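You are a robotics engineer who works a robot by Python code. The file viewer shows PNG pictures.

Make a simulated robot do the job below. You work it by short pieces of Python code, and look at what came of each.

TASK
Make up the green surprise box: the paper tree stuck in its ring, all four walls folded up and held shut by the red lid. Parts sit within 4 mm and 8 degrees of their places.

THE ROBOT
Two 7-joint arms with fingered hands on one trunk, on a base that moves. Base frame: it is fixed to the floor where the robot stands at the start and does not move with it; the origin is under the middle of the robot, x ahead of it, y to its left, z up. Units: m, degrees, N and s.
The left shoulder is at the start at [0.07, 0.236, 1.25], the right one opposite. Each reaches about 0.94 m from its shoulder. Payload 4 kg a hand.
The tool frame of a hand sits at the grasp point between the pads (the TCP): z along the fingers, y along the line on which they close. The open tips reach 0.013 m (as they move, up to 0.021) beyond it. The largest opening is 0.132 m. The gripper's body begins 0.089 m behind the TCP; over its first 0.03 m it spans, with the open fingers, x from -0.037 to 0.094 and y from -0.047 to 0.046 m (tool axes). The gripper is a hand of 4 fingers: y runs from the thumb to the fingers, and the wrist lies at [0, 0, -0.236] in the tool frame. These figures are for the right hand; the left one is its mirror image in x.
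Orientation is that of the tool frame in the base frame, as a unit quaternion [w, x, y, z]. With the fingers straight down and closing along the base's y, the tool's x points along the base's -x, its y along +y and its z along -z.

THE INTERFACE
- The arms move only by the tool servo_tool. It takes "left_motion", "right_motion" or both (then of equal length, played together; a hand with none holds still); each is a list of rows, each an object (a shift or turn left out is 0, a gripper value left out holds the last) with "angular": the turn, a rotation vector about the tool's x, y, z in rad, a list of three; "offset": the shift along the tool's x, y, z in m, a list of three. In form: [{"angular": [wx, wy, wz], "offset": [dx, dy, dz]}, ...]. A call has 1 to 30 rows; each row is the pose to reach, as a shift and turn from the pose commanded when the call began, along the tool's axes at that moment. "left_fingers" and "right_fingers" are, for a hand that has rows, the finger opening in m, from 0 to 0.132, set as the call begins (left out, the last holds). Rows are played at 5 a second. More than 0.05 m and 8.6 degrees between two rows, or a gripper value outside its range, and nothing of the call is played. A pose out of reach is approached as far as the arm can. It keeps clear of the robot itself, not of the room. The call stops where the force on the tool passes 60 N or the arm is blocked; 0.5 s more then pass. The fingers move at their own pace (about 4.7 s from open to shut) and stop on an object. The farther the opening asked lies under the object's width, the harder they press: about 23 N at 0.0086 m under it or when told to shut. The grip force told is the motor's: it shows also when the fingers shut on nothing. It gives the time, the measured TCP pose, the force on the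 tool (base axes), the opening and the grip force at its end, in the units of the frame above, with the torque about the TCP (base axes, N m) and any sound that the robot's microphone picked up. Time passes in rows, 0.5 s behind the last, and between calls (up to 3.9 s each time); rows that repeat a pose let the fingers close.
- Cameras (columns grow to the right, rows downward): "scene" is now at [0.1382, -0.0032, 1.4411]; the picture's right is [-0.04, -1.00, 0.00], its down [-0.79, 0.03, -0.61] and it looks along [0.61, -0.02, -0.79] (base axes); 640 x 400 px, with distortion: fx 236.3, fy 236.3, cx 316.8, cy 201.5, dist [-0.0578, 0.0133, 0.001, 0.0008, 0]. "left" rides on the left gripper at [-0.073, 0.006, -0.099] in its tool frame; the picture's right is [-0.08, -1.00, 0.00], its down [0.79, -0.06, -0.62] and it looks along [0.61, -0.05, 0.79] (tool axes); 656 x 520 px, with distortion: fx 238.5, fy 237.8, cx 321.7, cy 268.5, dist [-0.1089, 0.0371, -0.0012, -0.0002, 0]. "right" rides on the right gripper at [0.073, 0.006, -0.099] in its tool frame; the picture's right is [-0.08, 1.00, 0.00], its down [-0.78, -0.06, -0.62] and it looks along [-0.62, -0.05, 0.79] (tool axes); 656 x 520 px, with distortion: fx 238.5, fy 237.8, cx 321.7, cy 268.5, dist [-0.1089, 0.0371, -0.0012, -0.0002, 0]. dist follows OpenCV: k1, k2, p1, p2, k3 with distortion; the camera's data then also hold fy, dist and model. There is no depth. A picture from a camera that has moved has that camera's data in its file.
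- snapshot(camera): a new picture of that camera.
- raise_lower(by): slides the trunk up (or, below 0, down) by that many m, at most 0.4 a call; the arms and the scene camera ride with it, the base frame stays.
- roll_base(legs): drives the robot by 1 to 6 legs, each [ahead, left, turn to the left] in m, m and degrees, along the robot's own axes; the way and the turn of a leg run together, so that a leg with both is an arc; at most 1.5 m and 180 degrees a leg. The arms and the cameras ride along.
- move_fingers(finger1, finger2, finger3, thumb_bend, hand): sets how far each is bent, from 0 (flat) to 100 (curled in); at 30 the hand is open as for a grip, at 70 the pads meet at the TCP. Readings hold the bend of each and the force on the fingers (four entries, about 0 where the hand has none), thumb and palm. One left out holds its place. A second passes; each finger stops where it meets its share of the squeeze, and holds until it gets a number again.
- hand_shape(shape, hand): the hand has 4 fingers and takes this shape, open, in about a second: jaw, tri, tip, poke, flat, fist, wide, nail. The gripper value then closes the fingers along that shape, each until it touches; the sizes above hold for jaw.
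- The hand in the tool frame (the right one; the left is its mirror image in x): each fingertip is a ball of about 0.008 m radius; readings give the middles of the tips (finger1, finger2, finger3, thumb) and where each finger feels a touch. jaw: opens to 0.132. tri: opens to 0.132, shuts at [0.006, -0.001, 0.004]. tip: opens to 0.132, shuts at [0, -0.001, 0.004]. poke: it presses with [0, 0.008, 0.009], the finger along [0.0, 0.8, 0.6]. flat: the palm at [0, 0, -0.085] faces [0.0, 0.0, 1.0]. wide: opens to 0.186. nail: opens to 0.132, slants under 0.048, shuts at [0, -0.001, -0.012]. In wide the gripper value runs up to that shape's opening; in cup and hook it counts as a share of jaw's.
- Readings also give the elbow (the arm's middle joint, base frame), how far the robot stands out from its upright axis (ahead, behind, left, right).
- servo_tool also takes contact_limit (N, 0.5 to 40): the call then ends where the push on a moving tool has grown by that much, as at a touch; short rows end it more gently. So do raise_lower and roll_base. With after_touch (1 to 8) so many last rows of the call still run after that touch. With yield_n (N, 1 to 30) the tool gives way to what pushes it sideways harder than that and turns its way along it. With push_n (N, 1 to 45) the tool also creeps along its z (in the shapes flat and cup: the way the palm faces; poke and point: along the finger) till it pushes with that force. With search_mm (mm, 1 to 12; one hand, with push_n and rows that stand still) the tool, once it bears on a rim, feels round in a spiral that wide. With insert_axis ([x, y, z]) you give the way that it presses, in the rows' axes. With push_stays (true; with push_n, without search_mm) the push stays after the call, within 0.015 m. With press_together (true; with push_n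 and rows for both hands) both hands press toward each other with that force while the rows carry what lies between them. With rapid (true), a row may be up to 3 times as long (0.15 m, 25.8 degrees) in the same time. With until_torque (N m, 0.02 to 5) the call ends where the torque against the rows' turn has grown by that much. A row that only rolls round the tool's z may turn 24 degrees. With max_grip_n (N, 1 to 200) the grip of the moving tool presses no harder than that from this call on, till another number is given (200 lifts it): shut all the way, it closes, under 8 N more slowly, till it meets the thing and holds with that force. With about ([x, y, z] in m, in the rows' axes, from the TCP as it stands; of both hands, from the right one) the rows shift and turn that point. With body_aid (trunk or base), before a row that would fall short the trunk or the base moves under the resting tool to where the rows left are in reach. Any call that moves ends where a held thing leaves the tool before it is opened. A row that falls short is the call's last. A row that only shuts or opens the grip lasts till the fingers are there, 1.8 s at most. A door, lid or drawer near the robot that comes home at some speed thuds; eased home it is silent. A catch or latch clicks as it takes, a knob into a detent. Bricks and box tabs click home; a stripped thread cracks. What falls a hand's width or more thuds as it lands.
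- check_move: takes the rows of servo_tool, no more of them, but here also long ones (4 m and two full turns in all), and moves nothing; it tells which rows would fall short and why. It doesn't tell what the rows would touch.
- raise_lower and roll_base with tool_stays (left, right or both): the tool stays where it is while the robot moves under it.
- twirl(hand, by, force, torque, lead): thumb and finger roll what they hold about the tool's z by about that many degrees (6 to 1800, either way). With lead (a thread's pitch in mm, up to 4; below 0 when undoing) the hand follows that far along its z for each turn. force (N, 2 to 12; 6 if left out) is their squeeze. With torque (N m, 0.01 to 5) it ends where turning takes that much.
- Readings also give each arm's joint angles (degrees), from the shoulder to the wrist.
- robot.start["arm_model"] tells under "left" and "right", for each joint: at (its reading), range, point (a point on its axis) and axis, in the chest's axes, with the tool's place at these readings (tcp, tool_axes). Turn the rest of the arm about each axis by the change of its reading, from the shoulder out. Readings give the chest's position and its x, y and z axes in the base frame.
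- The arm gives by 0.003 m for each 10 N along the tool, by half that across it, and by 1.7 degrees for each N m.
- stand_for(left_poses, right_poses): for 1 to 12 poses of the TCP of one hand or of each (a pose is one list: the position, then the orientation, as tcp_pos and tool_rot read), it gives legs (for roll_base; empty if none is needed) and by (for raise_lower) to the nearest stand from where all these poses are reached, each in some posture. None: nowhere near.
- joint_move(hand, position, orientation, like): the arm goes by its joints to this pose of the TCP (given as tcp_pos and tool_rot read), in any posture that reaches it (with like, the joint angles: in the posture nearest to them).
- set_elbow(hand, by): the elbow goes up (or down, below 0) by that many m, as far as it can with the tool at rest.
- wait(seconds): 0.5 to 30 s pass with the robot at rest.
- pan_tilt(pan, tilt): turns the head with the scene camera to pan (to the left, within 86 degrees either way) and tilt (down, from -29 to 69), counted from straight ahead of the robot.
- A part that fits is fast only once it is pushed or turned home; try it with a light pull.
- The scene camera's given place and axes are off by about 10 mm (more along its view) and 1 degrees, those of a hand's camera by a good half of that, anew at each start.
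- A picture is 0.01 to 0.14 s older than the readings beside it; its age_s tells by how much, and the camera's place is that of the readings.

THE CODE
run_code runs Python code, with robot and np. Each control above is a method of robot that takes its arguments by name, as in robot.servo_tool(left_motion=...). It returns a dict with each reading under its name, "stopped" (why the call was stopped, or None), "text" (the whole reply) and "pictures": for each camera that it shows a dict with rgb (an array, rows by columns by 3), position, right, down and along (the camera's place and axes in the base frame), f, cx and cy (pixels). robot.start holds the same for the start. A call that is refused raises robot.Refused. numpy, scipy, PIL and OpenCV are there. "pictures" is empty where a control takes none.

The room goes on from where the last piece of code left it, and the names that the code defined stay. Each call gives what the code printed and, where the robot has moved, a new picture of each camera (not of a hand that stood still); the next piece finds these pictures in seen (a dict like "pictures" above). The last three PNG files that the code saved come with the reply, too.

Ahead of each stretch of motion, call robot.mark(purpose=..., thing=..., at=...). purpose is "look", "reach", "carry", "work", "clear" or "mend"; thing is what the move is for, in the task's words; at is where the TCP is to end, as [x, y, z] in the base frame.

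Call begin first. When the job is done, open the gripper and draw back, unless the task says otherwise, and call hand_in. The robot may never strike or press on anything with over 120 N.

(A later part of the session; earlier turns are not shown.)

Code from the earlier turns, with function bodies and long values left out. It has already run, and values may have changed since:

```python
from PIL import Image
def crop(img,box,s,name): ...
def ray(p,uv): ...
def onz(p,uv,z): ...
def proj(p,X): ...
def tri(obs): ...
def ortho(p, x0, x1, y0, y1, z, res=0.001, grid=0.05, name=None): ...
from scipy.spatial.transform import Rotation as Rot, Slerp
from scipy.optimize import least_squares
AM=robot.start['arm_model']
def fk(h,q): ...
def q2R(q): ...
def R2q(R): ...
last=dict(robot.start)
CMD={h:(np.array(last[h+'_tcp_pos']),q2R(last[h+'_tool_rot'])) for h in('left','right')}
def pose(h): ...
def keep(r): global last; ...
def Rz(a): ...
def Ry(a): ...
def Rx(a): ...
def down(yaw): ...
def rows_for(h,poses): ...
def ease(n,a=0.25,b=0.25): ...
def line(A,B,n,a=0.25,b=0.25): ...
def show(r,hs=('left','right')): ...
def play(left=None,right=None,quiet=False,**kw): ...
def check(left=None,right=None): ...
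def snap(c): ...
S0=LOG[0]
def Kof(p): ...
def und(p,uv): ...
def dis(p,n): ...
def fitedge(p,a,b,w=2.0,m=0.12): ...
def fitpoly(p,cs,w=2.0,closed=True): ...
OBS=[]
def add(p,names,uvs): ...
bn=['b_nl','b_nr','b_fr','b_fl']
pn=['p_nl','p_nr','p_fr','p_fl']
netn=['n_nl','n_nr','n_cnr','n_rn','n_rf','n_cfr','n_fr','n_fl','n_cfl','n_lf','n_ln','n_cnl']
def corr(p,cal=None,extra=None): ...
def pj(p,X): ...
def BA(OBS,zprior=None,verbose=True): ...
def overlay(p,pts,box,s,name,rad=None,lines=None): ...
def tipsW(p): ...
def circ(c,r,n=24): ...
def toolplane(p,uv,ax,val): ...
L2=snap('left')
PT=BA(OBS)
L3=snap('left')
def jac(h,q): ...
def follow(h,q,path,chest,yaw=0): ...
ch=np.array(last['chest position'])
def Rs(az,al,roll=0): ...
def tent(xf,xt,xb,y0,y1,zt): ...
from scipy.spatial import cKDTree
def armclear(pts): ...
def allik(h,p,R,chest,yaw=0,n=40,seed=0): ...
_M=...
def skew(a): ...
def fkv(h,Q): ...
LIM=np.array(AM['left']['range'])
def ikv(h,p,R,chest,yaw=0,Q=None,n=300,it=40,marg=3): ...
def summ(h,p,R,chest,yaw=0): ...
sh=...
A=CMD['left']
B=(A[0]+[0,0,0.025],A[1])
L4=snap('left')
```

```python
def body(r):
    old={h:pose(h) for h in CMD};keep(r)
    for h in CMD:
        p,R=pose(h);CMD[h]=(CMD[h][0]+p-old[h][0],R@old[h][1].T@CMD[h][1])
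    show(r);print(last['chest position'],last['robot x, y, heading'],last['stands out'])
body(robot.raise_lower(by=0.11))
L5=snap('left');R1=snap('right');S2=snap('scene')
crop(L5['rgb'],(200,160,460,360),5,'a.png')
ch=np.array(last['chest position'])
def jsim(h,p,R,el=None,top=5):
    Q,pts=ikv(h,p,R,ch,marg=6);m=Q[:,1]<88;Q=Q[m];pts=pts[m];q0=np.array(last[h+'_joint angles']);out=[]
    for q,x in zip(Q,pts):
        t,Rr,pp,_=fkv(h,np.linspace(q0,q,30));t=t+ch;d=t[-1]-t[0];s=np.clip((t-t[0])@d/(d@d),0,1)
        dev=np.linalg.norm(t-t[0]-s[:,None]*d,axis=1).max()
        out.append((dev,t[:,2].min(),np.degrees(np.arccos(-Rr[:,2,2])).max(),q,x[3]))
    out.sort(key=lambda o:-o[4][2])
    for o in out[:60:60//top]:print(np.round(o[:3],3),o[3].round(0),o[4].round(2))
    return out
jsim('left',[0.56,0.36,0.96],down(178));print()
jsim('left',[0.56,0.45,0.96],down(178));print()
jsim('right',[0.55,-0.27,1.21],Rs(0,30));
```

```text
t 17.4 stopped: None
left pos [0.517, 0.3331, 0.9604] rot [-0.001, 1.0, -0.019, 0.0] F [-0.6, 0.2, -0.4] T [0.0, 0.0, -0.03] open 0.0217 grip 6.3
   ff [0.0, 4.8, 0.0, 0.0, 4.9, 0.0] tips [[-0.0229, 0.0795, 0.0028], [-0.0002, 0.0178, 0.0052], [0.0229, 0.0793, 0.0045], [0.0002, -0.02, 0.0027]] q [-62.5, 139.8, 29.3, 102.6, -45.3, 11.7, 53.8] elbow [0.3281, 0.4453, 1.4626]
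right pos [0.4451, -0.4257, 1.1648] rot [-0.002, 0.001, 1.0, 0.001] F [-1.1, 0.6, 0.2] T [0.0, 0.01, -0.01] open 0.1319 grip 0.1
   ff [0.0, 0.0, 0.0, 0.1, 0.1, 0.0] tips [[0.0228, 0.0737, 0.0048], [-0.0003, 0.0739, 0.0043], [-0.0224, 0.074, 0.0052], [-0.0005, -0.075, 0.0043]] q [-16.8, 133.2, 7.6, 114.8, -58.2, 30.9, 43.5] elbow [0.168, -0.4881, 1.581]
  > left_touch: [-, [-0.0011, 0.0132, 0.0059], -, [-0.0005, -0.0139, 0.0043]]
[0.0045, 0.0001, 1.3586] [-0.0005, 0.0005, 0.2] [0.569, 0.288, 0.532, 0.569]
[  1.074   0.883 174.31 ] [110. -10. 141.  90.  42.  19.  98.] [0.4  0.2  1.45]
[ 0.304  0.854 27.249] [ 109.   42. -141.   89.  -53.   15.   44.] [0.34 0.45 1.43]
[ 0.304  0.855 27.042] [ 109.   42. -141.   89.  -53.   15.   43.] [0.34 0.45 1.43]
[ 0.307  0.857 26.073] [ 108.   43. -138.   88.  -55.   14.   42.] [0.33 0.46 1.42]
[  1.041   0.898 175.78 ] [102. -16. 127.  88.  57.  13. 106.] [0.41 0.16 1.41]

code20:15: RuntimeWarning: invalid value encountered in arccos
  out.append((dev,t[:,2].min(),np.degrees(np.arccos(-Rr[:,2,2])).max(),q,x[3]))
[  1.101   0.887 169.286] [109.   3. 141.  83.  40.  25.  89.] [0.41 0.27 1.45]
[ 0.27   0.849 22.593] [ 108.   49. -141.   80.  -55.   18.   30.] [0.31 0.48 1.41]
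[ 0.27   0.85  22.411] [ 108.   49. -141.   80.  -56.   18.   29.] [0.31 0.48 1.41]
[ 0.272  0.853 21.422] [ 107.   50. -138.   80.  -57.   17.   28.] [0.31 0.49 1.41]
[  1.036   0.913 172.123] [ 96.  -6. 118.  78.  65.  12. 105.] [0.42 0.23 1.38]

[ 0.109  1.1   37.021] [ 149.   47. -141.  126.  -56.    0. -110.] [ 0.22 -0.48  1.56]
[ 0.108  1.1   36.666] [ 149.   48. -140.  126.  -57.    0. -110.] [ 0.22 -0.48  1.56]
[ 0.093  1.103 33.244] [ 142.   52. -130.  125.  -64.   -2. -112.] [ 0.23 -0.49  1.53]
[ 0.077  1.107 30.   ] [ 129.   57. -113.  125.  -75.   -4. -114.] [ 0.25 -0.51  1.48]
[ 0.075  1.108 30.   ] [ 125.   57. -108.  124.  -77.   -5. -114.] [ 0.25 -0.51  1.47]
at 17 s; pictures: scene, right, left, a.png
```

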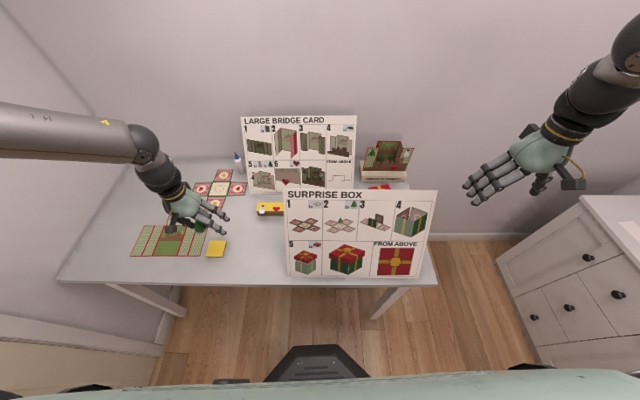

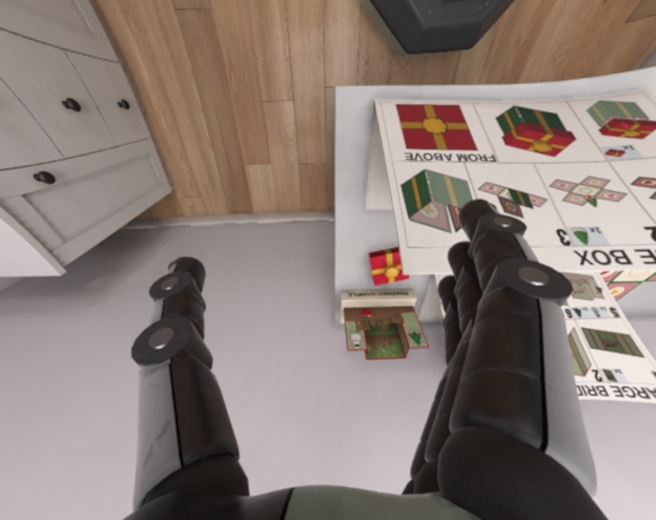

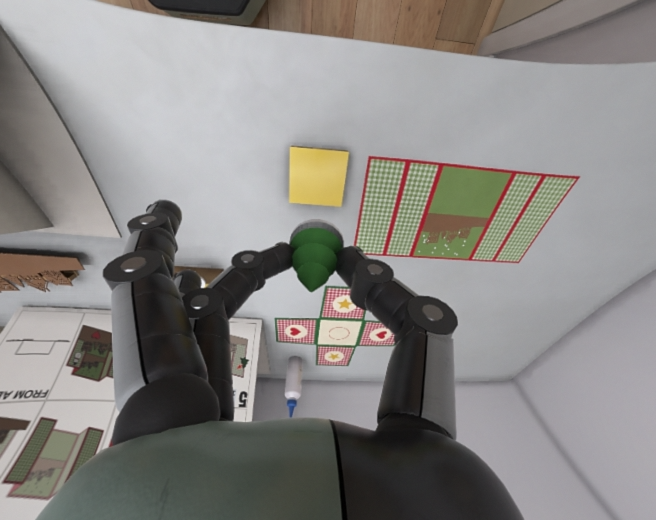

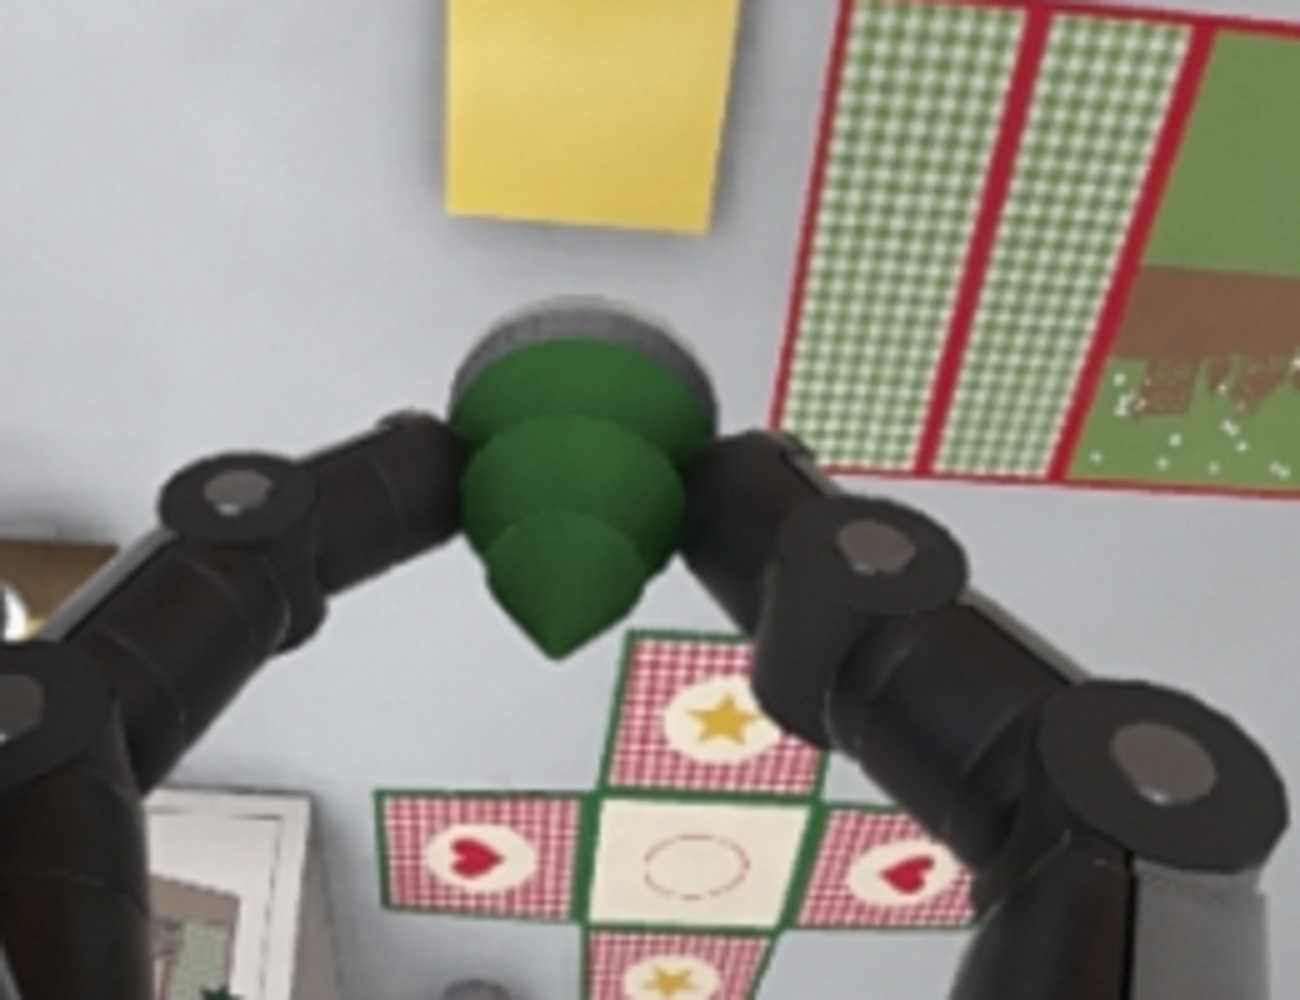

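```python
print('card1 top right',tri([(R1,(403.5,274)),(corr(S2),(438,191)),(corr(S0),(456,160.5))]))
def jmove(h,p,R,like):
    r=keep(robot.joint_move(hand=h,position=[float(a) for a in p],orientation=R2q(R),like=[float(a) for a in like]))
    CMD[h]=(np.array(p,float),R) if not r['stopped'] else pose(h)
    show(r,[h]);return r
try:
    jmove('left',[0.56,0.34,0.96],down(178),[107,40,-135,88,-57,14,44])
except robot.Refused as e: print('refused',e)
```

```text
card1 top right (array([ 0.5286, -0.3475,  1.0684]), [0.0063, 0.0041, 0.0024])
refused it found no way there; nothing moved
at 17 s; pictures: scene
```

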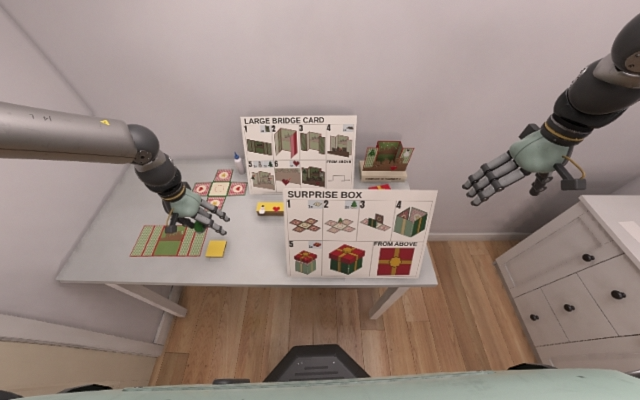

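```python
CARD1=cKDTree(tent(0.405,0.53,0.60,-0.35,0.075,1.085));CARD2=cKDTree(tent(0.76,0.88,0.95,-0.175,0.245,1.085))
def seginfo(h,qa,qb):
    t,Rr,pp,_=fkv(h,np.linspace(qa,qb,20));t=t+ch;d=t[-1]-t[0];s=np.clip((t-t[0])@d/(d@d),0,1)
    return np.linalg.norm(t-t[0]-s[:,None]*d,axis=1).max(),min(t[0,2],t[-1,2])-t[:,2].min(),np.degrees(np.arccos(np.clip(-Rr[:,2,2],-1,1))).max(),np.linalg.norm(np.diff(t,axis=0),axis=1).sum(),t,Rr
from scipy.optimize import minimize
q0=np.array(last['left_joint angles']);qf=ikv('left',[0.56,0.34,0.96],down(178),ch,Q=[107,40,-135,88,-57,14,44])[0][0]
def cost(qm):
    a=seginfo('left',q0,qm);b=seginfo('left',qm,qf)
    return a[3]+b[3]+10*(max(0,a[1]-0.02)+max(0,b[1]-0.02))+0.02*(max(0,a[2]-15)+max(0,b[2]-15))
so=minimize(cost,(q0+qf)/2,method='Powell',bounds=LIM+[8,-8]);qmL=so.x
print(qmL.round(0),seginfo('left',q0,qmL)[:4],seginfo('left',qmL,qf)[:4]);print(seginfo('left',q0,qmL)[4][::4],seginfo('left',qmL,qf)[4][::4])
q0r=np.array(last['right_joint angles'])
HP=np.array([[x,y,z] for x in(-0.035,0.035) for y,z in((0.085,0.013),(-0.085,0.013),(0.07,-0.04))]+[[0.095,0,-0.09]])
for pe in([0.52,-0.30,1.22],[0.52,-0.30,1.28],[0.5,-0.36,1.25]):
  for like in([149,47,-141,126,-56,0,-110],[129,57,-113,125,-75,-4,-114]):
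    Q,pts=ikv('right',pe,Rs(0,25),ch,Q=like,marg=6)
    if not len(Q):continue
    a=seginfo('right',q0r,Q[0]);W=a[4][:,None]+np.einsum('nij,kj->nki',a[5],HP)
    print(pe,Q[0].round(0),np.round(a[:4],3),'clear',CARD1.query(W.reshape(-1,3))[0].min().round(3),a[4][10])
```

```text
[ 27.  79. -55. 117. -57. -25. 164.] (np.float64(0.22000492100245564), np.float64(0.0), np.float64(15.00068574038207), np.float64(0.539331546335364)) (np.float64(0.11450908487043374), np.float64(0.019999999355379883), np.float64(15.054816045984799), np.float64(0.30824346336678987))
[[0.5135 0.334  0.9633]
 [0.4917 0.4946 1.0106]
 [0.4294 0.5732 1.0055]
 [0.3835 0.5628 0.9554]
 [0.3802 0.4814 0.9008]] [[0.3994 0.3946 0.8789]
 [0.4199 0.3275 0.8611]
 [0.4443 0.2793 0.8605]
 [0.4755 0.2659 0.875 ]
 [0.5193 0.2938 0.9105]]
[0.52, -0.3, 1.22] [ 154.   53. -141.  126.  -63.    8. -115.] [ 0.106  0.056 35.792  0.473] clear 0.031 [ 0.4575 -0.3319  1.1131]
[0.52, -0.3, 1.22] [ 135.   61. -116.  125.  -78.    4. -117.] [ 0.076  0.049 28.482  0.406] clear 0.052 [ 0.4391 -0.394   1.1191]
[0.52, -0.3, 1.28] [ 161.   50. -141.  123.  -65.   17. -116.] [ 0.121  0.033 38.962  0.488] clear 0.044 [ 0.4674 -0.3201  1.1421]
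[0.52, -0.3, 1.28] [ 148.   56. -123.  122.  -77.   13. -119.] [ 0.086  0.027 33.56   0.435] clear 0.068 [ 0.4544 -0.3696  1.144 ]
[0.5, -0.36, 1.25] [ 161.   64. -141.  125.  -73.   11. -127.] [ 0.095  0.038 32.832  0.438] clear 0.066 [ 0.4384 -0.388   1.1301]
[0.5, -0.36, 1.25] [ 155.   67. -132.  124.  -78.   10. -127.] [ 0.089  0.034 30.629  0.414] clear 0.074 [ 0.4316 -0.4079  1.1338]
at 17 s; pictures: none, as the robot has not moved
```

```python
best=[]
for q1 in range(-40,90,15):
  for q2 in (80,85,90,95,100):
    for s3 in range(-50,10,8):
      for q4 in (95,105,115,125):
        qm=np.array([q1,q2,s3-q1,q4,-55,10,45.])
        for it in range(6):
            t,Rr,pts,ax=fkv('left',qm);e=Rot.from_matrix(down(178)@Rr[0].T).as_rotvec()
            qm[4:]+=np.degrees(np.linalg.lstsq(ax[0,4:].T,e,rcond=None)[0])
        if np.any(qm<LIM[:,0]+5) or np.any(qm>LIM[:,1]-5):continue
        a=seginfo('left',q0,qm);b=seginfo('left',qm,qf)
        if max(a[1],b[1])<0.035 and max(a[0],b[0])<0.15 and a[4][-1,2]>0.9: best.append((a[3]+b[3],qm,a[4][-1],np.round(a[:3],3),np.round(b[:3],3)))
best.sort(key=lambda b:b[0])
for b in best[:6]:print(b)
```

```text
(np.float64(0.8502476155551774), array([ 50.    , 100.    , -60.    , 125.    , -78.6569,  -0.1157,
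        24.7513]), array([0.3144, 0.4866, 1.0226]), array([ 0.145,  0.   , 14.548]), array([ 0.09 ,  0.03 , 16.378]))
(np.float64(0.880221351092882), array([ 50.    , 100.    , -60.    , 115.    , -78.804 ,   1.8429,
        14.9436]), array([0.3284, 0.5365, 1.0245]), array([ 0.136,  0.   , 15.645]), array([ 0.079,  0.031, 15.666]))
at 17 s; pictures: none, as the robot has not moved
```

```python
robot.mark(purpose='carry',thing='paper tree',at=[0.795,0.382,0.82])
try:
    jmove('left',best[0][2],down(178),best[0][1])
    qf=ikv('left',[0.57,0.38,0.95],down(178),ch,Q=[104,43,-132,86,-59,14,40])[0][0]
    print(qf,seginfo('left',np.array(last['left_joint angles']),qf)[:4])
    jmove('left',[0.57,0.38,0.95],down(178),qf)
    robot.mark(purpose='reach',thing='walls of the box',at=[0.65,0.38,0.81])
    jmove('right',[0.52,-0.32,1.26],Rs(0,25),[146,59,-122,123,-77,10,-121])
except robot.Refused as e: print('refused',e)
print(last['stands out'])
```

```text
t 22.1 stopped: None
left pos [0.3135, 0.4882, 1.0226] rot [0.002, 1.0, -0.014, -0.001] F [0.4, 0.3, 0.2] T [0.03, 0.01, 0.02] open 0.0217 grip 5.7
   ff [0.0, 4.8, 0.1, 0.0, 5.0, 0.1] tips [[-0.0229, 0.0795, 0.0028], [-0.0002, 0.0178, 0.0052], [0.0229, 0.0793, 0.0045], [0.0002, -0.02, 0.0027]] q [47.0, 100.7, -57.4, 125.2, -77.7, 0.4, 25.0] elbow [0.0538, 0.5808, 1.3975]
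  > left_touch: [-, [-0.0006, 0.0129, 0.0061], -, [-0.0008, -0.0139, 0.0049]]
[ 103.6265   44.3278 -133.4127   82.9213  -57.562    13.6866   36.7731] (np.float64(0.09524238149671331), np.float64(0.03241715779312082), np.float64(16.47003770134015), np.float64(0.3604266359496152))
t 25.0 stopped: None
left pos [0.5708, 0.3799, 0.9492] rot [0.0, 1.0, -0.016, 0.0] F [0.1, -0.3, 0.2] T [-0.01, 0.0, 0.01] open 0.0217 grip 6.3
   ff [0.0, 4.8, 0.1, 0.0, 5.0, 0.1] tips [[-0.0229, 0.0795, 0.0028], [-0.0002, 0.0178, 0.0052], [0.0229, 0.0793, 0.0045], [0.0002, -0.02, 0.0027]] q [102.0, 45.9, -129.5, 83.1, -60.1, 11.7, 35.6] elbow [0.3268, 0.4717, 1.3926]
  > left_touch: [-, [-0.0006, 0.0123, 0.0058], -, [0.0002, -0.0141, 0.0055]]
t 32.2 stopped: None
right pos [0.5203, -0.3217, 1.26] rot [-0.001, 0.977, -0.003, 0.215] F [-1.4, -0.2, -0.1] T [0.02, 0.02, 0.03] open 0.1319 grip 0.0
   ff [0.0, 0.0, 0.0, 0.0, 0.0, 0.0] tips [[0.0228, 0.0737, 0.0048], [-0.0003, 0.0739, 0.0043], [-0.0224, 0.074, 0.0052], [-0.0005, -0.075, 0.0043]] q [143.4, 61.7, -118.1, 122.4, -80.6, 9.5, -121.4] elbow [0.193, -0.5303, 1.5017]
  > left_touch: [-, [-0.0009, 0.0134, 0.0059], -, [0.0002, -0.0128, 0.0056]]
[0.624, 0.288, 0.551, 0.606]
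at 32 s; pictures: scene, right, left
```

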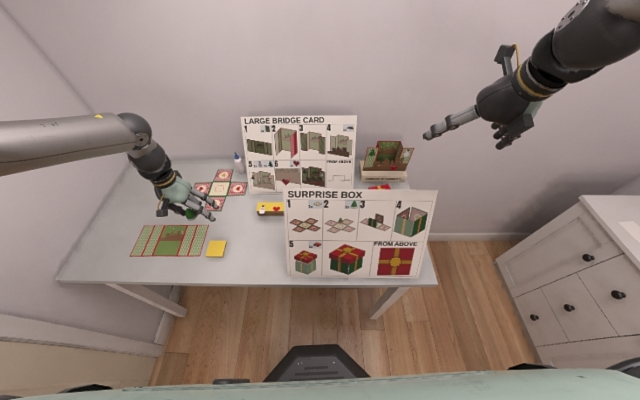

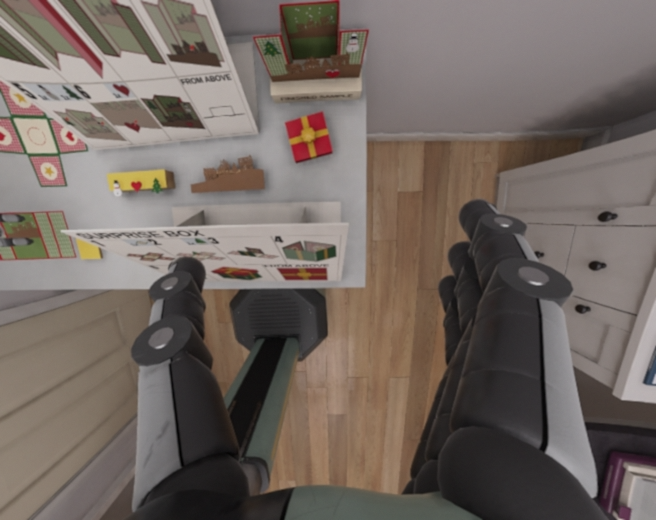

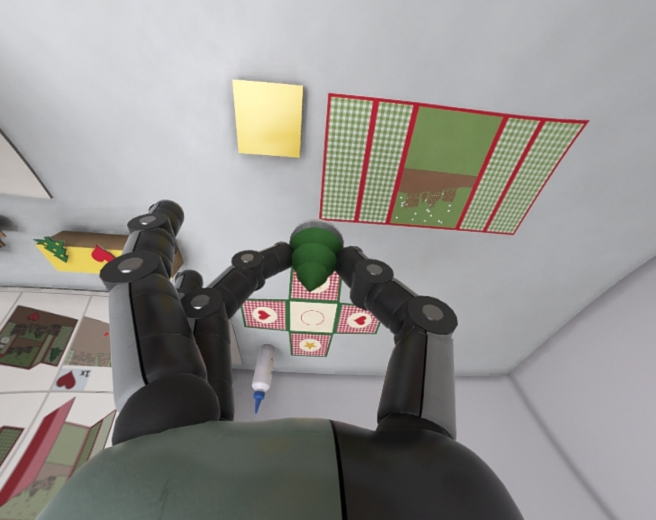

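```python
R2=snap('right');L6=snap('left')
crop(R2['rgb'],(0,0,400,300),3.5,'a.png')
sh=np.array([0.19,0.31,0.0])
print('left');check(left=[(np.array([0.57,0.07,0.95]),down(178)),(np.array([0.795,0.382,0.82])-sh,down(178)),(np.array([0.795,0.382,0.82])-sh,down(268)),(np.array([0.795,0.382,0.82])-sh,down(130)),(np.array([0.795,0.382,0.82])-sh,down(-2))])
print('right');check(right=[(np.array([0.70,0.33,1.17])-sh,Rs(0,35)),(np.array([0.65,0.38,0.81])-sh,Rs(0,50)),(np.array([0.73,0.38,0.83])-sh,Rs(0,50))])
print('right lid');check(right=[(np.array([0.72,-0.285,1.17])-sh,Rs(0,15)),(np.array([0.72,-0.285,0.82])-sh,Rs(10,0))])
print(last["left joints allow a turn about the tool's z of"])
```

```text
left
every row is in reach
left fingertips at the last pose, as now bent (base frame): [[0.631, 0.149, 0.816], [0.606, 0.09, 0.814], [0.585, 0.151, 0.816], [0.604, 0.052, 0.817]]
right
every row is in reach
right fingertips at the last pose, as now bent (base frame): [[0.559, -0.004, 0.844], [0.544, -0.004, 0.827], [0.529, -0.004, 0.809], [0.543, 0.145, 0.827]]
right lid
right hand would fall short: row 2 (row 2: joint 3, 7 at its end (1 is at the shoulder); short by 0.325 m and 17.0 degrees; another posture of the arm reaches the last pose; with body_aid the robot looks for a place from which the rows are in reach)
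right fingertips at the last pose, as now bent (base frame): [[0.565, -0.664, 0.815], [0.543, -0.668, 0.815], [0.52, -0.672, 0.815], [0.517, -0.521, 0.816]]
[230.0, -120.0]
at 32 s; pictures: scene, a.png
```

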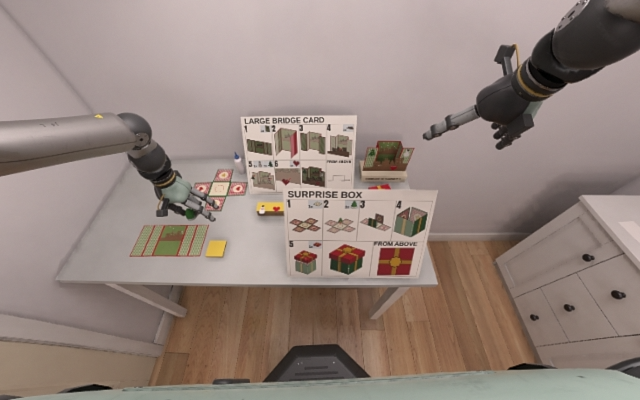

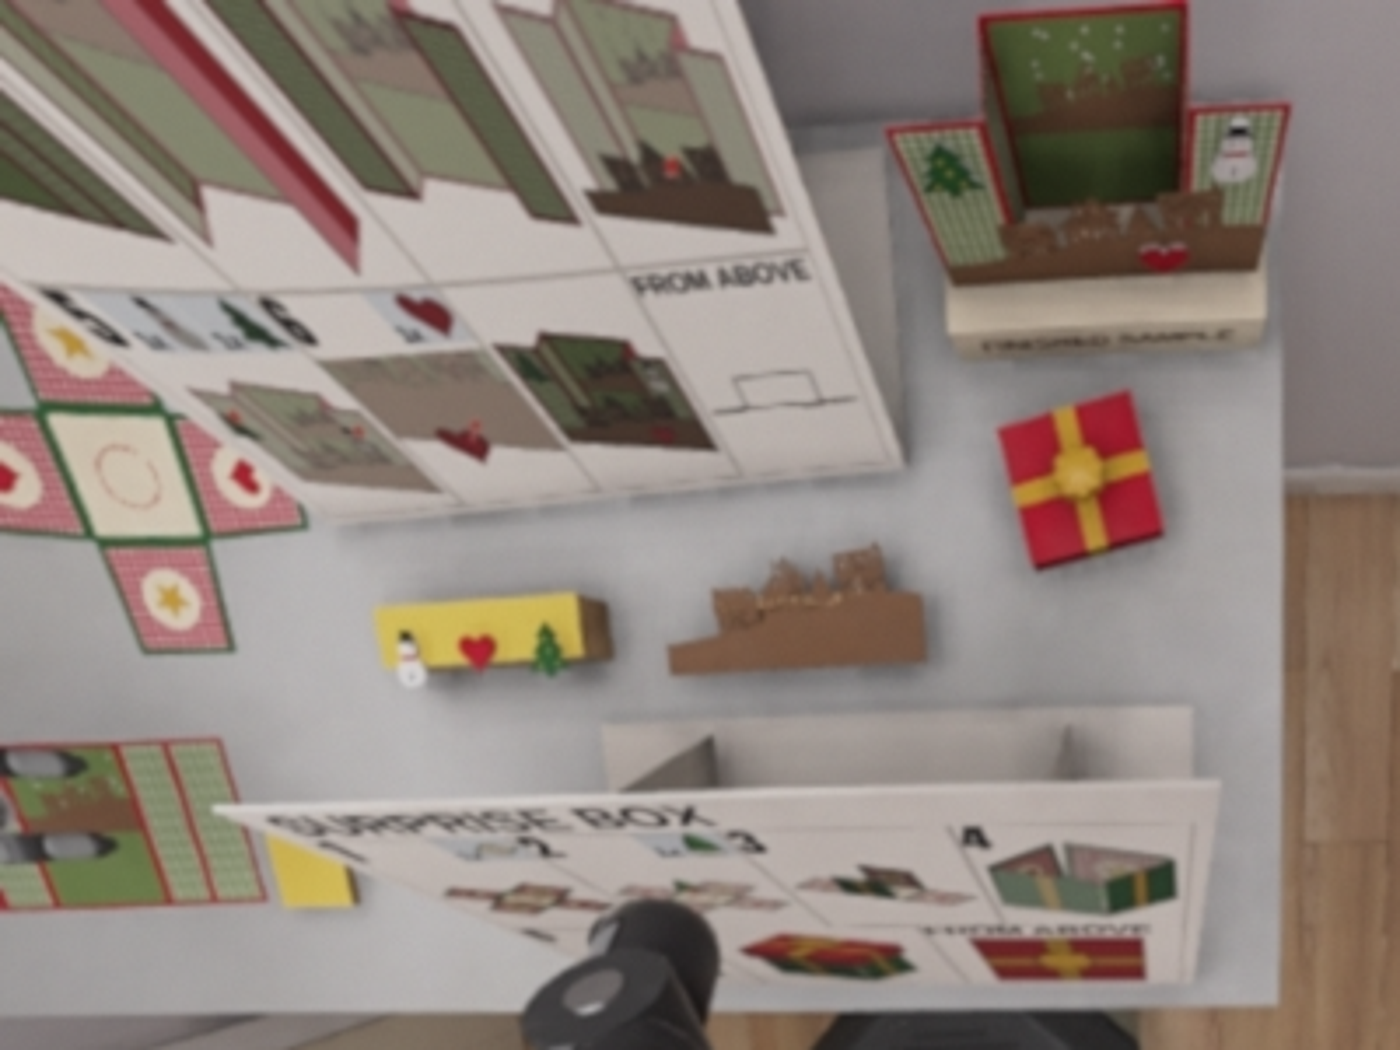

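```python
robot.mark(purpose='carry',thing='paper tree',at=[0.795,0.382,0.82])
r=robot.roll_base(legs=[[0.0,0.31,0]],tool_stays='left');body(r)
if not r['stopped']:
    r=robot.roll_base(legs=[[0.19,0,0]]);body(r)
L7=snap('left');R3=snap('right');S3=snap('scene')
```

```text
t 38.9 stopped: None
left pos [0.5698, 0.3841, 0.95] rot [-0.001, 1.0, -0.013, 0.001] F [-0.1, -0.1, -0.8] T [0.0, -0.02, -0.02] open 0.0214 grip 6.0
   ff [0.0, 4.5, 0.1, 0.0, 4.6, 0.1] tips [[-0.0231, 0.0775, 0.0037], [0.0001, 0.0176, 0.0051], [0.0226, 0.0777, 0.0035], [0.0002, -0.02, 0.0027]] q [95.4, 12.8, -116.9, 80.7, -65.3, 9.1, 67.0] elbow [0.4136, 0.5973, 1.3747]
right pos [0.5197, -0.0073, 1.2601] rot [-0.002, 0.977, -0.003, 0.215] F [-0.6, 0.1, 0.0] T [-0.01, 0.03, 0.01] open 0.1319 grip 0.1
   ff [0.0, 0.0, 0.1, 0.0, 0.0, 0.1] tips [[0.0228, 0.0737, 0.0048], [-0.0003, 0.0739, 0.0043], [-0.0224, 0.074, 0.0052], [-0.0005, -0.075, 0.0043]] q [143.6, 61.7, -118.0, 122.5, -80.7, 9.7, -121.3] elbow [0.195, -0.2135, 1.5019]
  > left_touch: [-, [-0.0009, 0.013, 0.0063], -, [-0.0004, -0.0123, 0.005]]
[0.0048, 0.3127, 1.3575] [0.0035, 0.3138, -0.1] [0.62, 0.288, 0.364, 0.608]
t 41.3 stopped: None
left pos [0.7552, 0.3821, 0.9493] rot [-0.002, 1.0, -0.016, 0.0] F [-0.4, 0.4, 0.2] T [-0.01, 0.02, -0.02] open 0.0214 grip 6.0
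   ff [0.0, 4.6, 0.1, 0.0, 4.6, 0.0] tips [[-0.0231, 0.0775, 0.0037], [0.0001, 0.0176, 0.0051], [0.0226, 0.0777, 0.0035], [0.0002, -0.02, 0.0027]] q [95.5, 12.8, -116.9, 80.8, -65.3, 9.0, 67.0] elbow [0.5984, 0.5983, 1.3759]
right pos [0.705, -0.0089, 1.2591] rot [-0.002, 0.976, -0.004, 0.216] F [0.4, -1.0, 0.4] T [0.02, -0.02, -0.04] open 0.1319 grip 0.2
   ff [0.0, 0.0, 0.1, 0.1, 0.1, 0.1] tips [[0.0228, 0.0737, 0.0048], [-0.0003, 0.0739, 0.0043], [-0.0224, 0.074, 0.0052], [-0.0005, -0.075, 0.0043]] q [143.6, 61.7, -118.0, 122.5, -80.8, 9.7, -121.2] elbow [0.3763, -0.2136, 1.501]
  > left_touch: [-, [-0.0007, 0.0131, 0.0057], -, [-0.0008, -0.0122, 0.0047]]
[0.1913, 0.3117, 1.3575] [0.1847, 0.3155, -0.1] [0.621, 0.288, 0.364, 0.608]
at 41 s; pictures: scene, right, left
```

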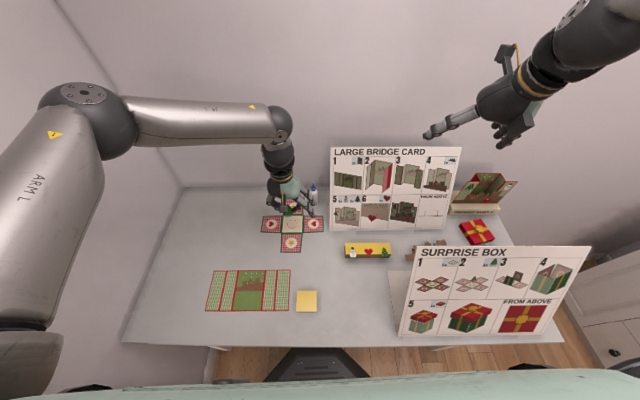

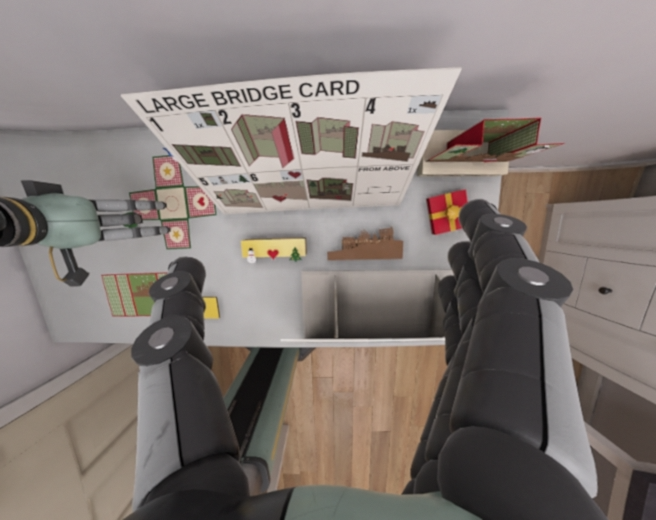

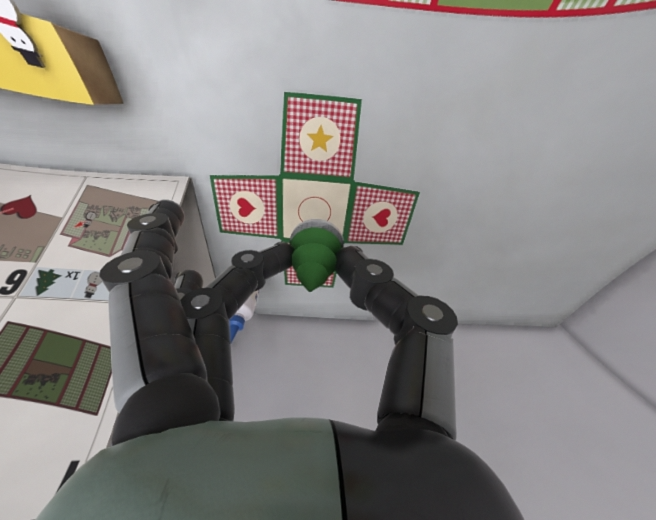

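```python
def auto(p,names,w=1.5,closed=True,it=2):
    uv=pj(corr(p),np.array([PT[n] for n in names]));u0=uv.copy()
    for k in range(it):
        q=fitpoly(p,uv,w if k==0 else 1.0,closed)
        if closed: uv=q
        else: uv[1:-1]=q
    if not closed: names=names[1:-1];uv=uv[1:-1];u0=u0[1:-1]
    print('shift',np.round(uv-u0,1).tolist());add(p,names,uv)
auto(L6,bn,1.3);auto(L6,pn);auto(L5,bn,1.3);auto(L5,pn)
net=[PT[n] for n in netn+netn[:1]]
overlay(corr(L7),[],(190,80,440,300),5,'a.png',lines=[net,circ(np.mean(net[:-1],0),0.02)])
overlay(corr(R2),[],(0,70,130,270),6,'b.png',lines=[net,[PT[n] for n in bn],[PT[n] for n in pn]])
overlay(corr(S3),[],(195,190,345,320),8,'c.png',lines=[net,[PT[n] for n in bn],[PT[n] for n in pn]]);
```

```text
shift [[-0.3, -1.0], [-0.4, -1.2], [-0.4, -0.5], [-0.1, -0.6]]
left 32.2 ['b_nl', 'b_nr', 'b_fr', 'b_fl'] [[589.3, 119.8], [327.8, 92.6], [318.6, 219.9], [513.4, 234.7]]
shift [[-0.7, -1.5], [-1.4, -1.9], [-1.0, -1.0], [-0.7, -1.1]]
left 32.2 ['p_nl', 'p_nr', 'p_fr', 'p_fl'] [[302.5, 85.3], [231.6, 78.8], [238.1, 152.7], [299.2, 157.2]]
shift [[0.7, -1.2], [0.0, -1.5], [-0.2, -0.9], [0.4, -0.5]]
left 17.4 ['b_nl', 'b_nr', 'b_fr', 'b_fl'] [[580.2, 176.0], [368.2, 155.4], [351.8, 253.8], [518.4, 263.0]]
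shift [[-0.2, -1.6], [-0.4, -1.4], [-0.4, -1.2], [-0.3, -1.1]]
left 17.4 ['p_nl', 'p_nr', 'p_fr', 'p_fl'] [[348.7, 151.5], [289.4, 146.6], [288.7, 202.3], [340.8, 206.3]]
at 41 s; pictures: a.png, b.png, c.png
```

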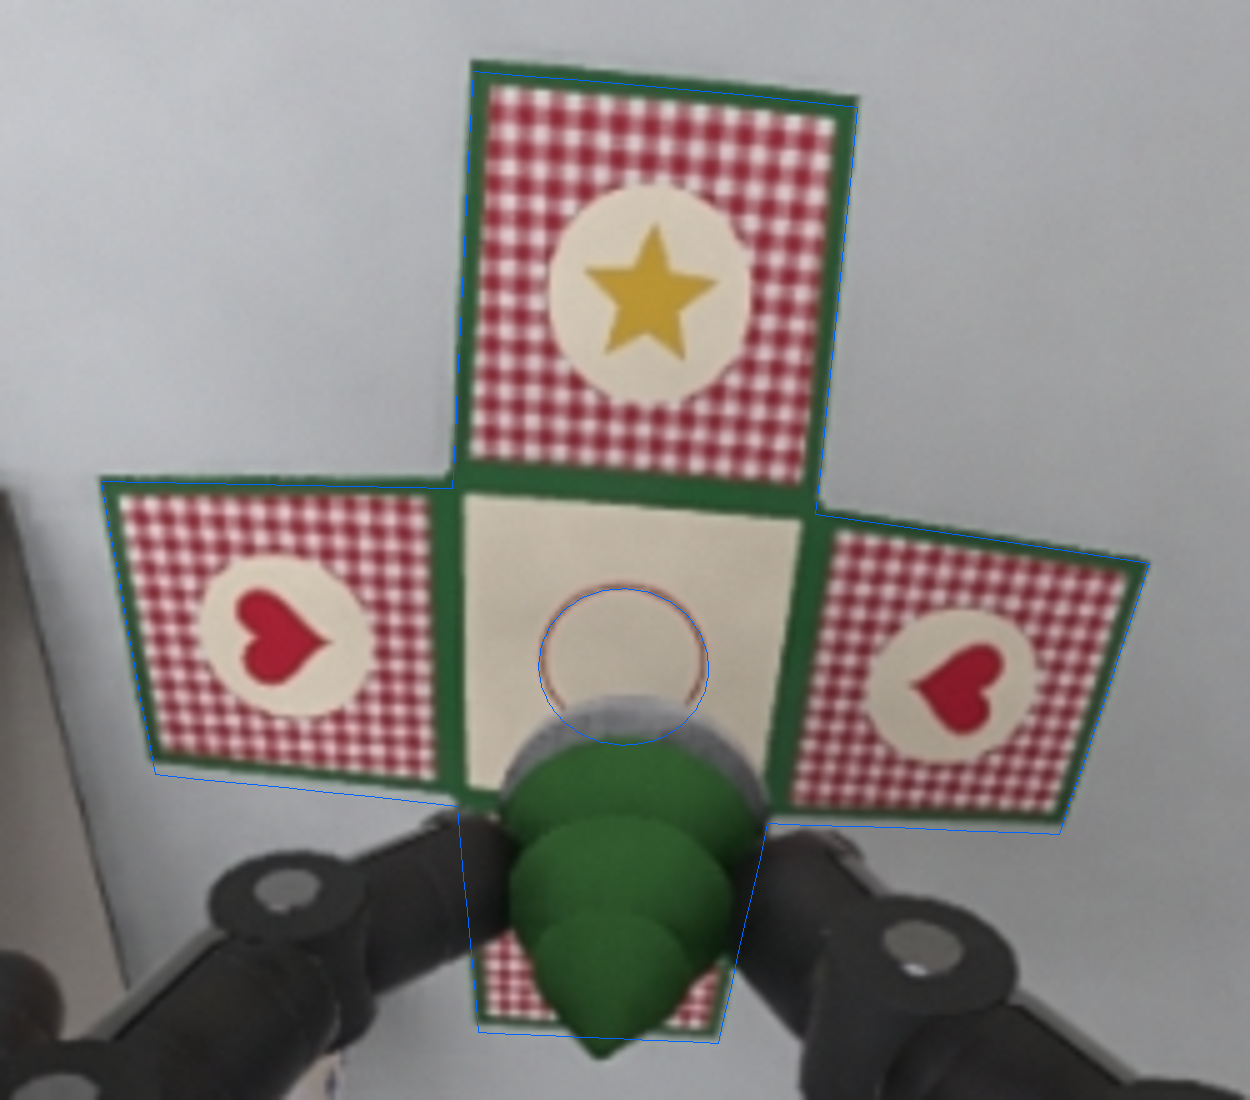

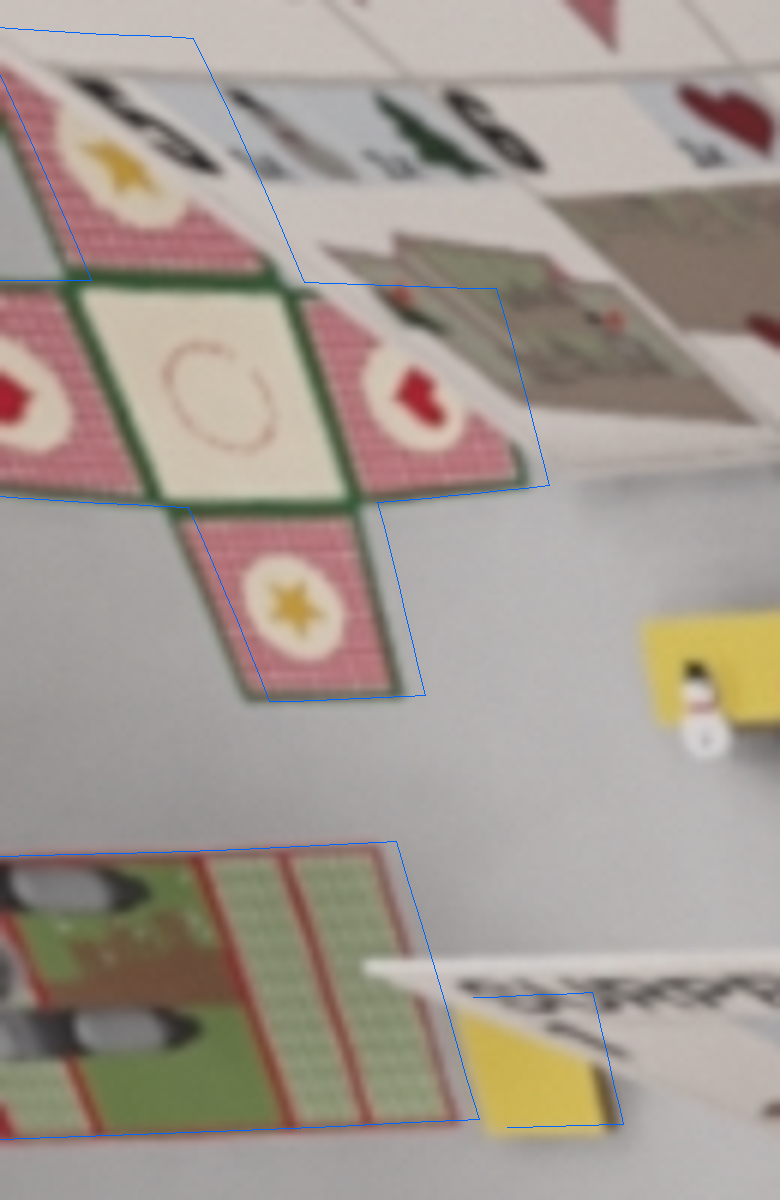

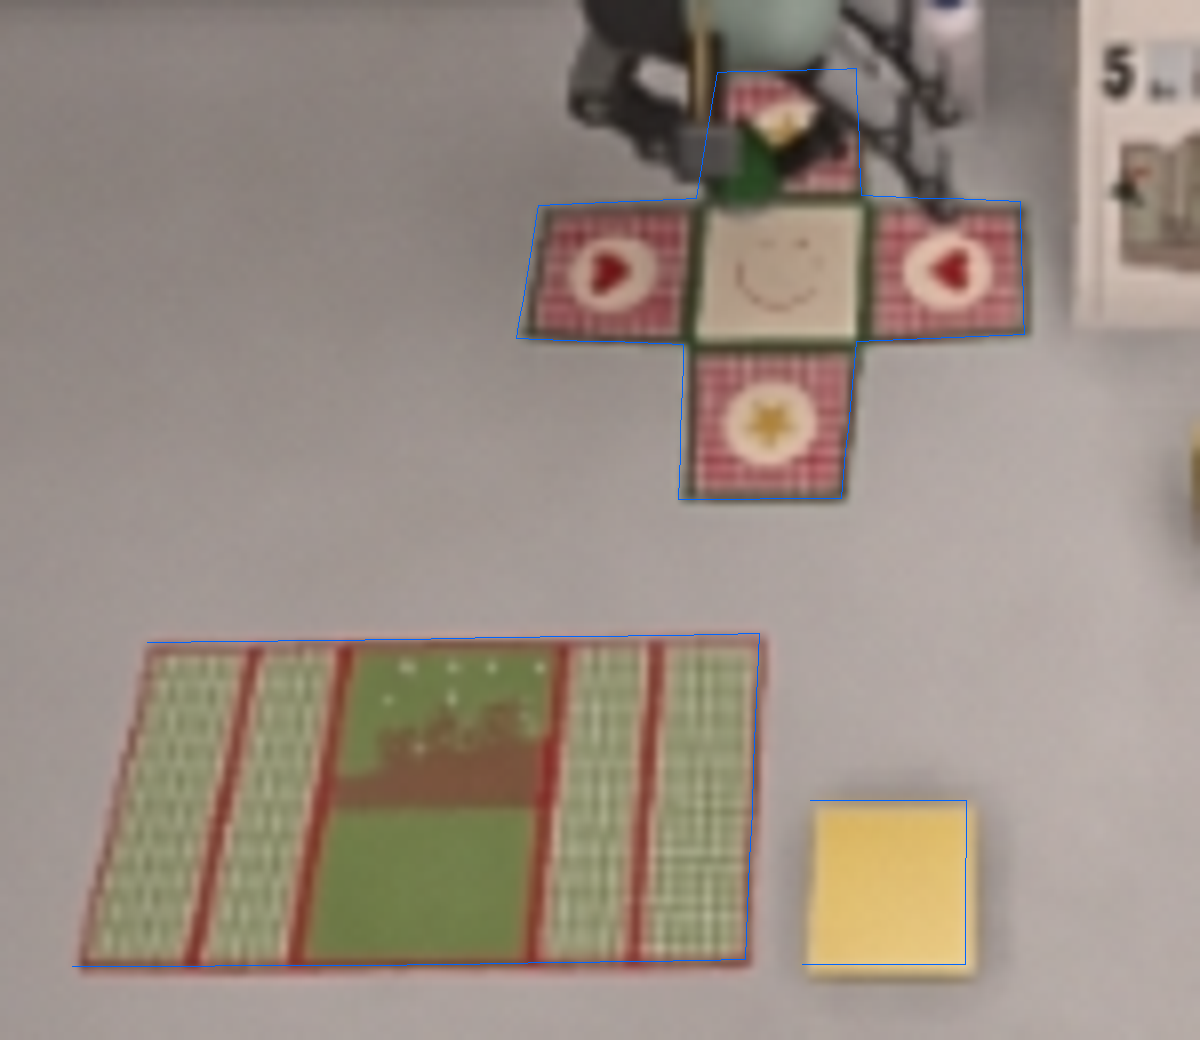

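```python
c=np.array([(817,511),(860,97),(471,59),(452,477),(100,476),(153,763),(440,793)])/5+[189.5,79.5]
add(L7,['n_nl','n_nr','n_cnr','n_rn','n_rf'],fitpoly(L7,c,1.0,False))
c=np.array([(790,821),(1063,828),(1152,560),(817,511),(860,97)])/5+[189.5,79.5]
add(L7,['n_lf','n_ln','n_cnl'],fitpoly(L7,c,1.0,False))
add(L7,['n_fr','n_fl'],np.array([(477,1024),(719,1037)])/5+[189.5,79.5])
add(R2,['n_nl','n_nr','n_cnr','n_rn','n_cnl','n_cfl','b_fr','b_nr','p_nl','p_nr'],np.array([(243,704),(406,697),(364,506),(531,487),(165,512),(64,279),(381,844),(459,1123),(484,1137),(607,1134)])/6+[-0.5,69.5])
add(S3,['n_nl','n_nr','n_cnr','n_rn','n_rf','n_lf','n_ln','n_cnl']+bn,np.array([(684,502),(848,501),(860,345),(1028,336),(1025,203),(541,207),(521,339),(686,346),(77,971),(752,966),(762,634),(148,643)])/8+[194.5,189.5])
auto(S3,pn)
PT=BA(OBS)
for k in netn:print(k,PT[k])
cN=np.mean([PT[n] for n in netn],0);print(cN)
# ring centre from L7
g=L7['rgb'].astype(float);red=g[...,0]-g[...,1]
vv,uu=np.mgrid[192:220,294:336];m=red[vv,uu]>32
Wp=onz(corr(L7,extra=np.zeros(6)),np.c_[uu[m],vv[m]],cN[2])
so=least_squares(lambda x:np.linalg.norm(Wp[:,:2]-x[:2],axis=1)-x[2],[0.795,0.382,0.02]);print('ring',so.x,m.sum())
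# tree model from L2 (standing), pose from L7
def toolcam(p):
    q=corr(p,extra=np.zeros(6));q=dict(q)
    q['position']=p['R'].T@(q['position']-p['tcp'])
    for k in('right','down','along'):q[k]=p['R'].T@q[k]
    return q
for p in (L2,L3,L4,L5,L7): t=toolcam(p);print(t['position'],t['along'])
def gam(p,g=0.55):
    q=dict(p);q['rgb']=(255*(p['rgb']/255.)**g).astype(np.uint8);return q
a=overlay(gam(L2),[],(280,210,350,305),10,None);b=overlay(gam(L4),[],(280,210,350,305),10,None)
Image.fromarray(np.hstack([a,b])).save('a.png')
overlay(gam(L7),[],(280,210,350,305),10,'b.png');
```

```text
left 41.3 ['n_nl', 'n_nr', 'n_cnr', 'n_rn', 'n_rf'] [[361.2, 98.8], [283.7, 91.4], [279.7, 175.2], [209.1, 174.8], [219.6, 232.1]]
left 41.3 ['n_lf', 'n_ln', 'n_cnl'] [[402.2, 244.4], [419.4, 191.5], [352.9, 181.0]]
left 41.3 ['n_fr', 'n_fl'] [[284.9, 284.3], [333.3, 286.9]]
right 32.2 ['n_nl', 'n_nr', 'n_cnr', 'n_rn', 'n_cnl', 'n_cfl', 'b_fr', 'b_nr', 'p_nl', 'p_nr'] [[40.0, 186.8], [67.2, 185.7], [60.2, 153.8], [88.0, 150.7], [27.0, 154.8], [10.2, 116.0], [63.0, 210.2], [76.0, 256.7], [80.2, 259.0], [100.7, 258.5]]
scene 41.3 ['n_nl', 'n_nr', 'n_cnr', 'n_rn', 'n_rf', 'n_lf', 'n_ln', 'n_cnl', 'b_nl', 'b_nr', 'b_fr', 'b_fl'] [[280.0, 252.2], [300.5, 252.1], [302.0, 232.6], [323.0, 231.5], [322.6, 214.9], [262.1, 215.4], [259.6, 231.9], [280.2, 232.8], [204.1, 310.9], [288.5, 310.2], [289.8, 268.8], [213.0, 269.9]]
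shift [[0.5, 0.8], [1.0, 0.9], [0.9, 0.9], [0.9, 0.8]]
scene 41.3 ['p_nl', 'p_nr', 'p_fr', 'p_fl'] [[295.4, 310.9], [316.2, 311.0], [316.2, 290.5], [296.8, 290.4]]
rms 0.5400721561717113
{'left': array([ 0.0039, -0.0025, -0.0073,  0.0014,  0.0053, -0.0017]), 'right': array([-0.0011, -0.0002,  0.002 ,  0.0061,  0.0037, -0.0024]), 'scene': array([-0.0009, -0.0019,  0.0023, -0.0104,  0.0033,  0.0026])}
[0.0005 0.0025 0.0032 0.0016 0.0018 0.0016 0.0026 0.0033 0.0044 0.0033
 0.0039 0.0032 0.0024 0.0033 0.0035 0.0029 0.0029 0.0023]
{'b': np.float64(0.7958621791596138), 'n': np.float64(0.7953056398981179), 'p': np.float64(0.8036270338678693)} [0.0041 0.0041 0.0041]
n_nl [0.6781 0.4212 0.7953]
n_nr [0.6759 0.3509 0.7953]
n_cnr [0.7519 0.3439 0.7953]
n_rn [0.7535 0.2675 0.7953]
n_rf [0.8248 0.2651 0.7953]
n_cfr [0.8319 0.3413 0.7953]
n_fr [0.908  0.3433 0.7953]
n_fl [0.9096 0.4137 0.7953]
n_cfl [0.8339 0.4204 0.7953]
n_lf [0.8321 0.4966 0.7953]
n_ln [0.7611 0.4992 0.7953]
n_cnl [0.7543 0.4226 0.7953]
[0.7929 0.3821 0.7953]
ring [0.796  0.3897 0.0205] 2
[-0.08    0.0013 -0.1018] [ 0.6124 -0.055   0.7887]
[-0.0801  0.0012 -0.1031] [ 0.6143 -0.0528  0.7873]
[-0.0792  0.0002 -0.1016] [ 0.6123 -0.0529  0.7889]
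[-0.083   0.0026 -0.1037] [ 0.6128 -0.0544  0.7883]
[-0.0803  0.0003 -0.1041] [ 0.6128 -0.0506  0.7885]
at 41 s; pictures: a.png, b.png
```

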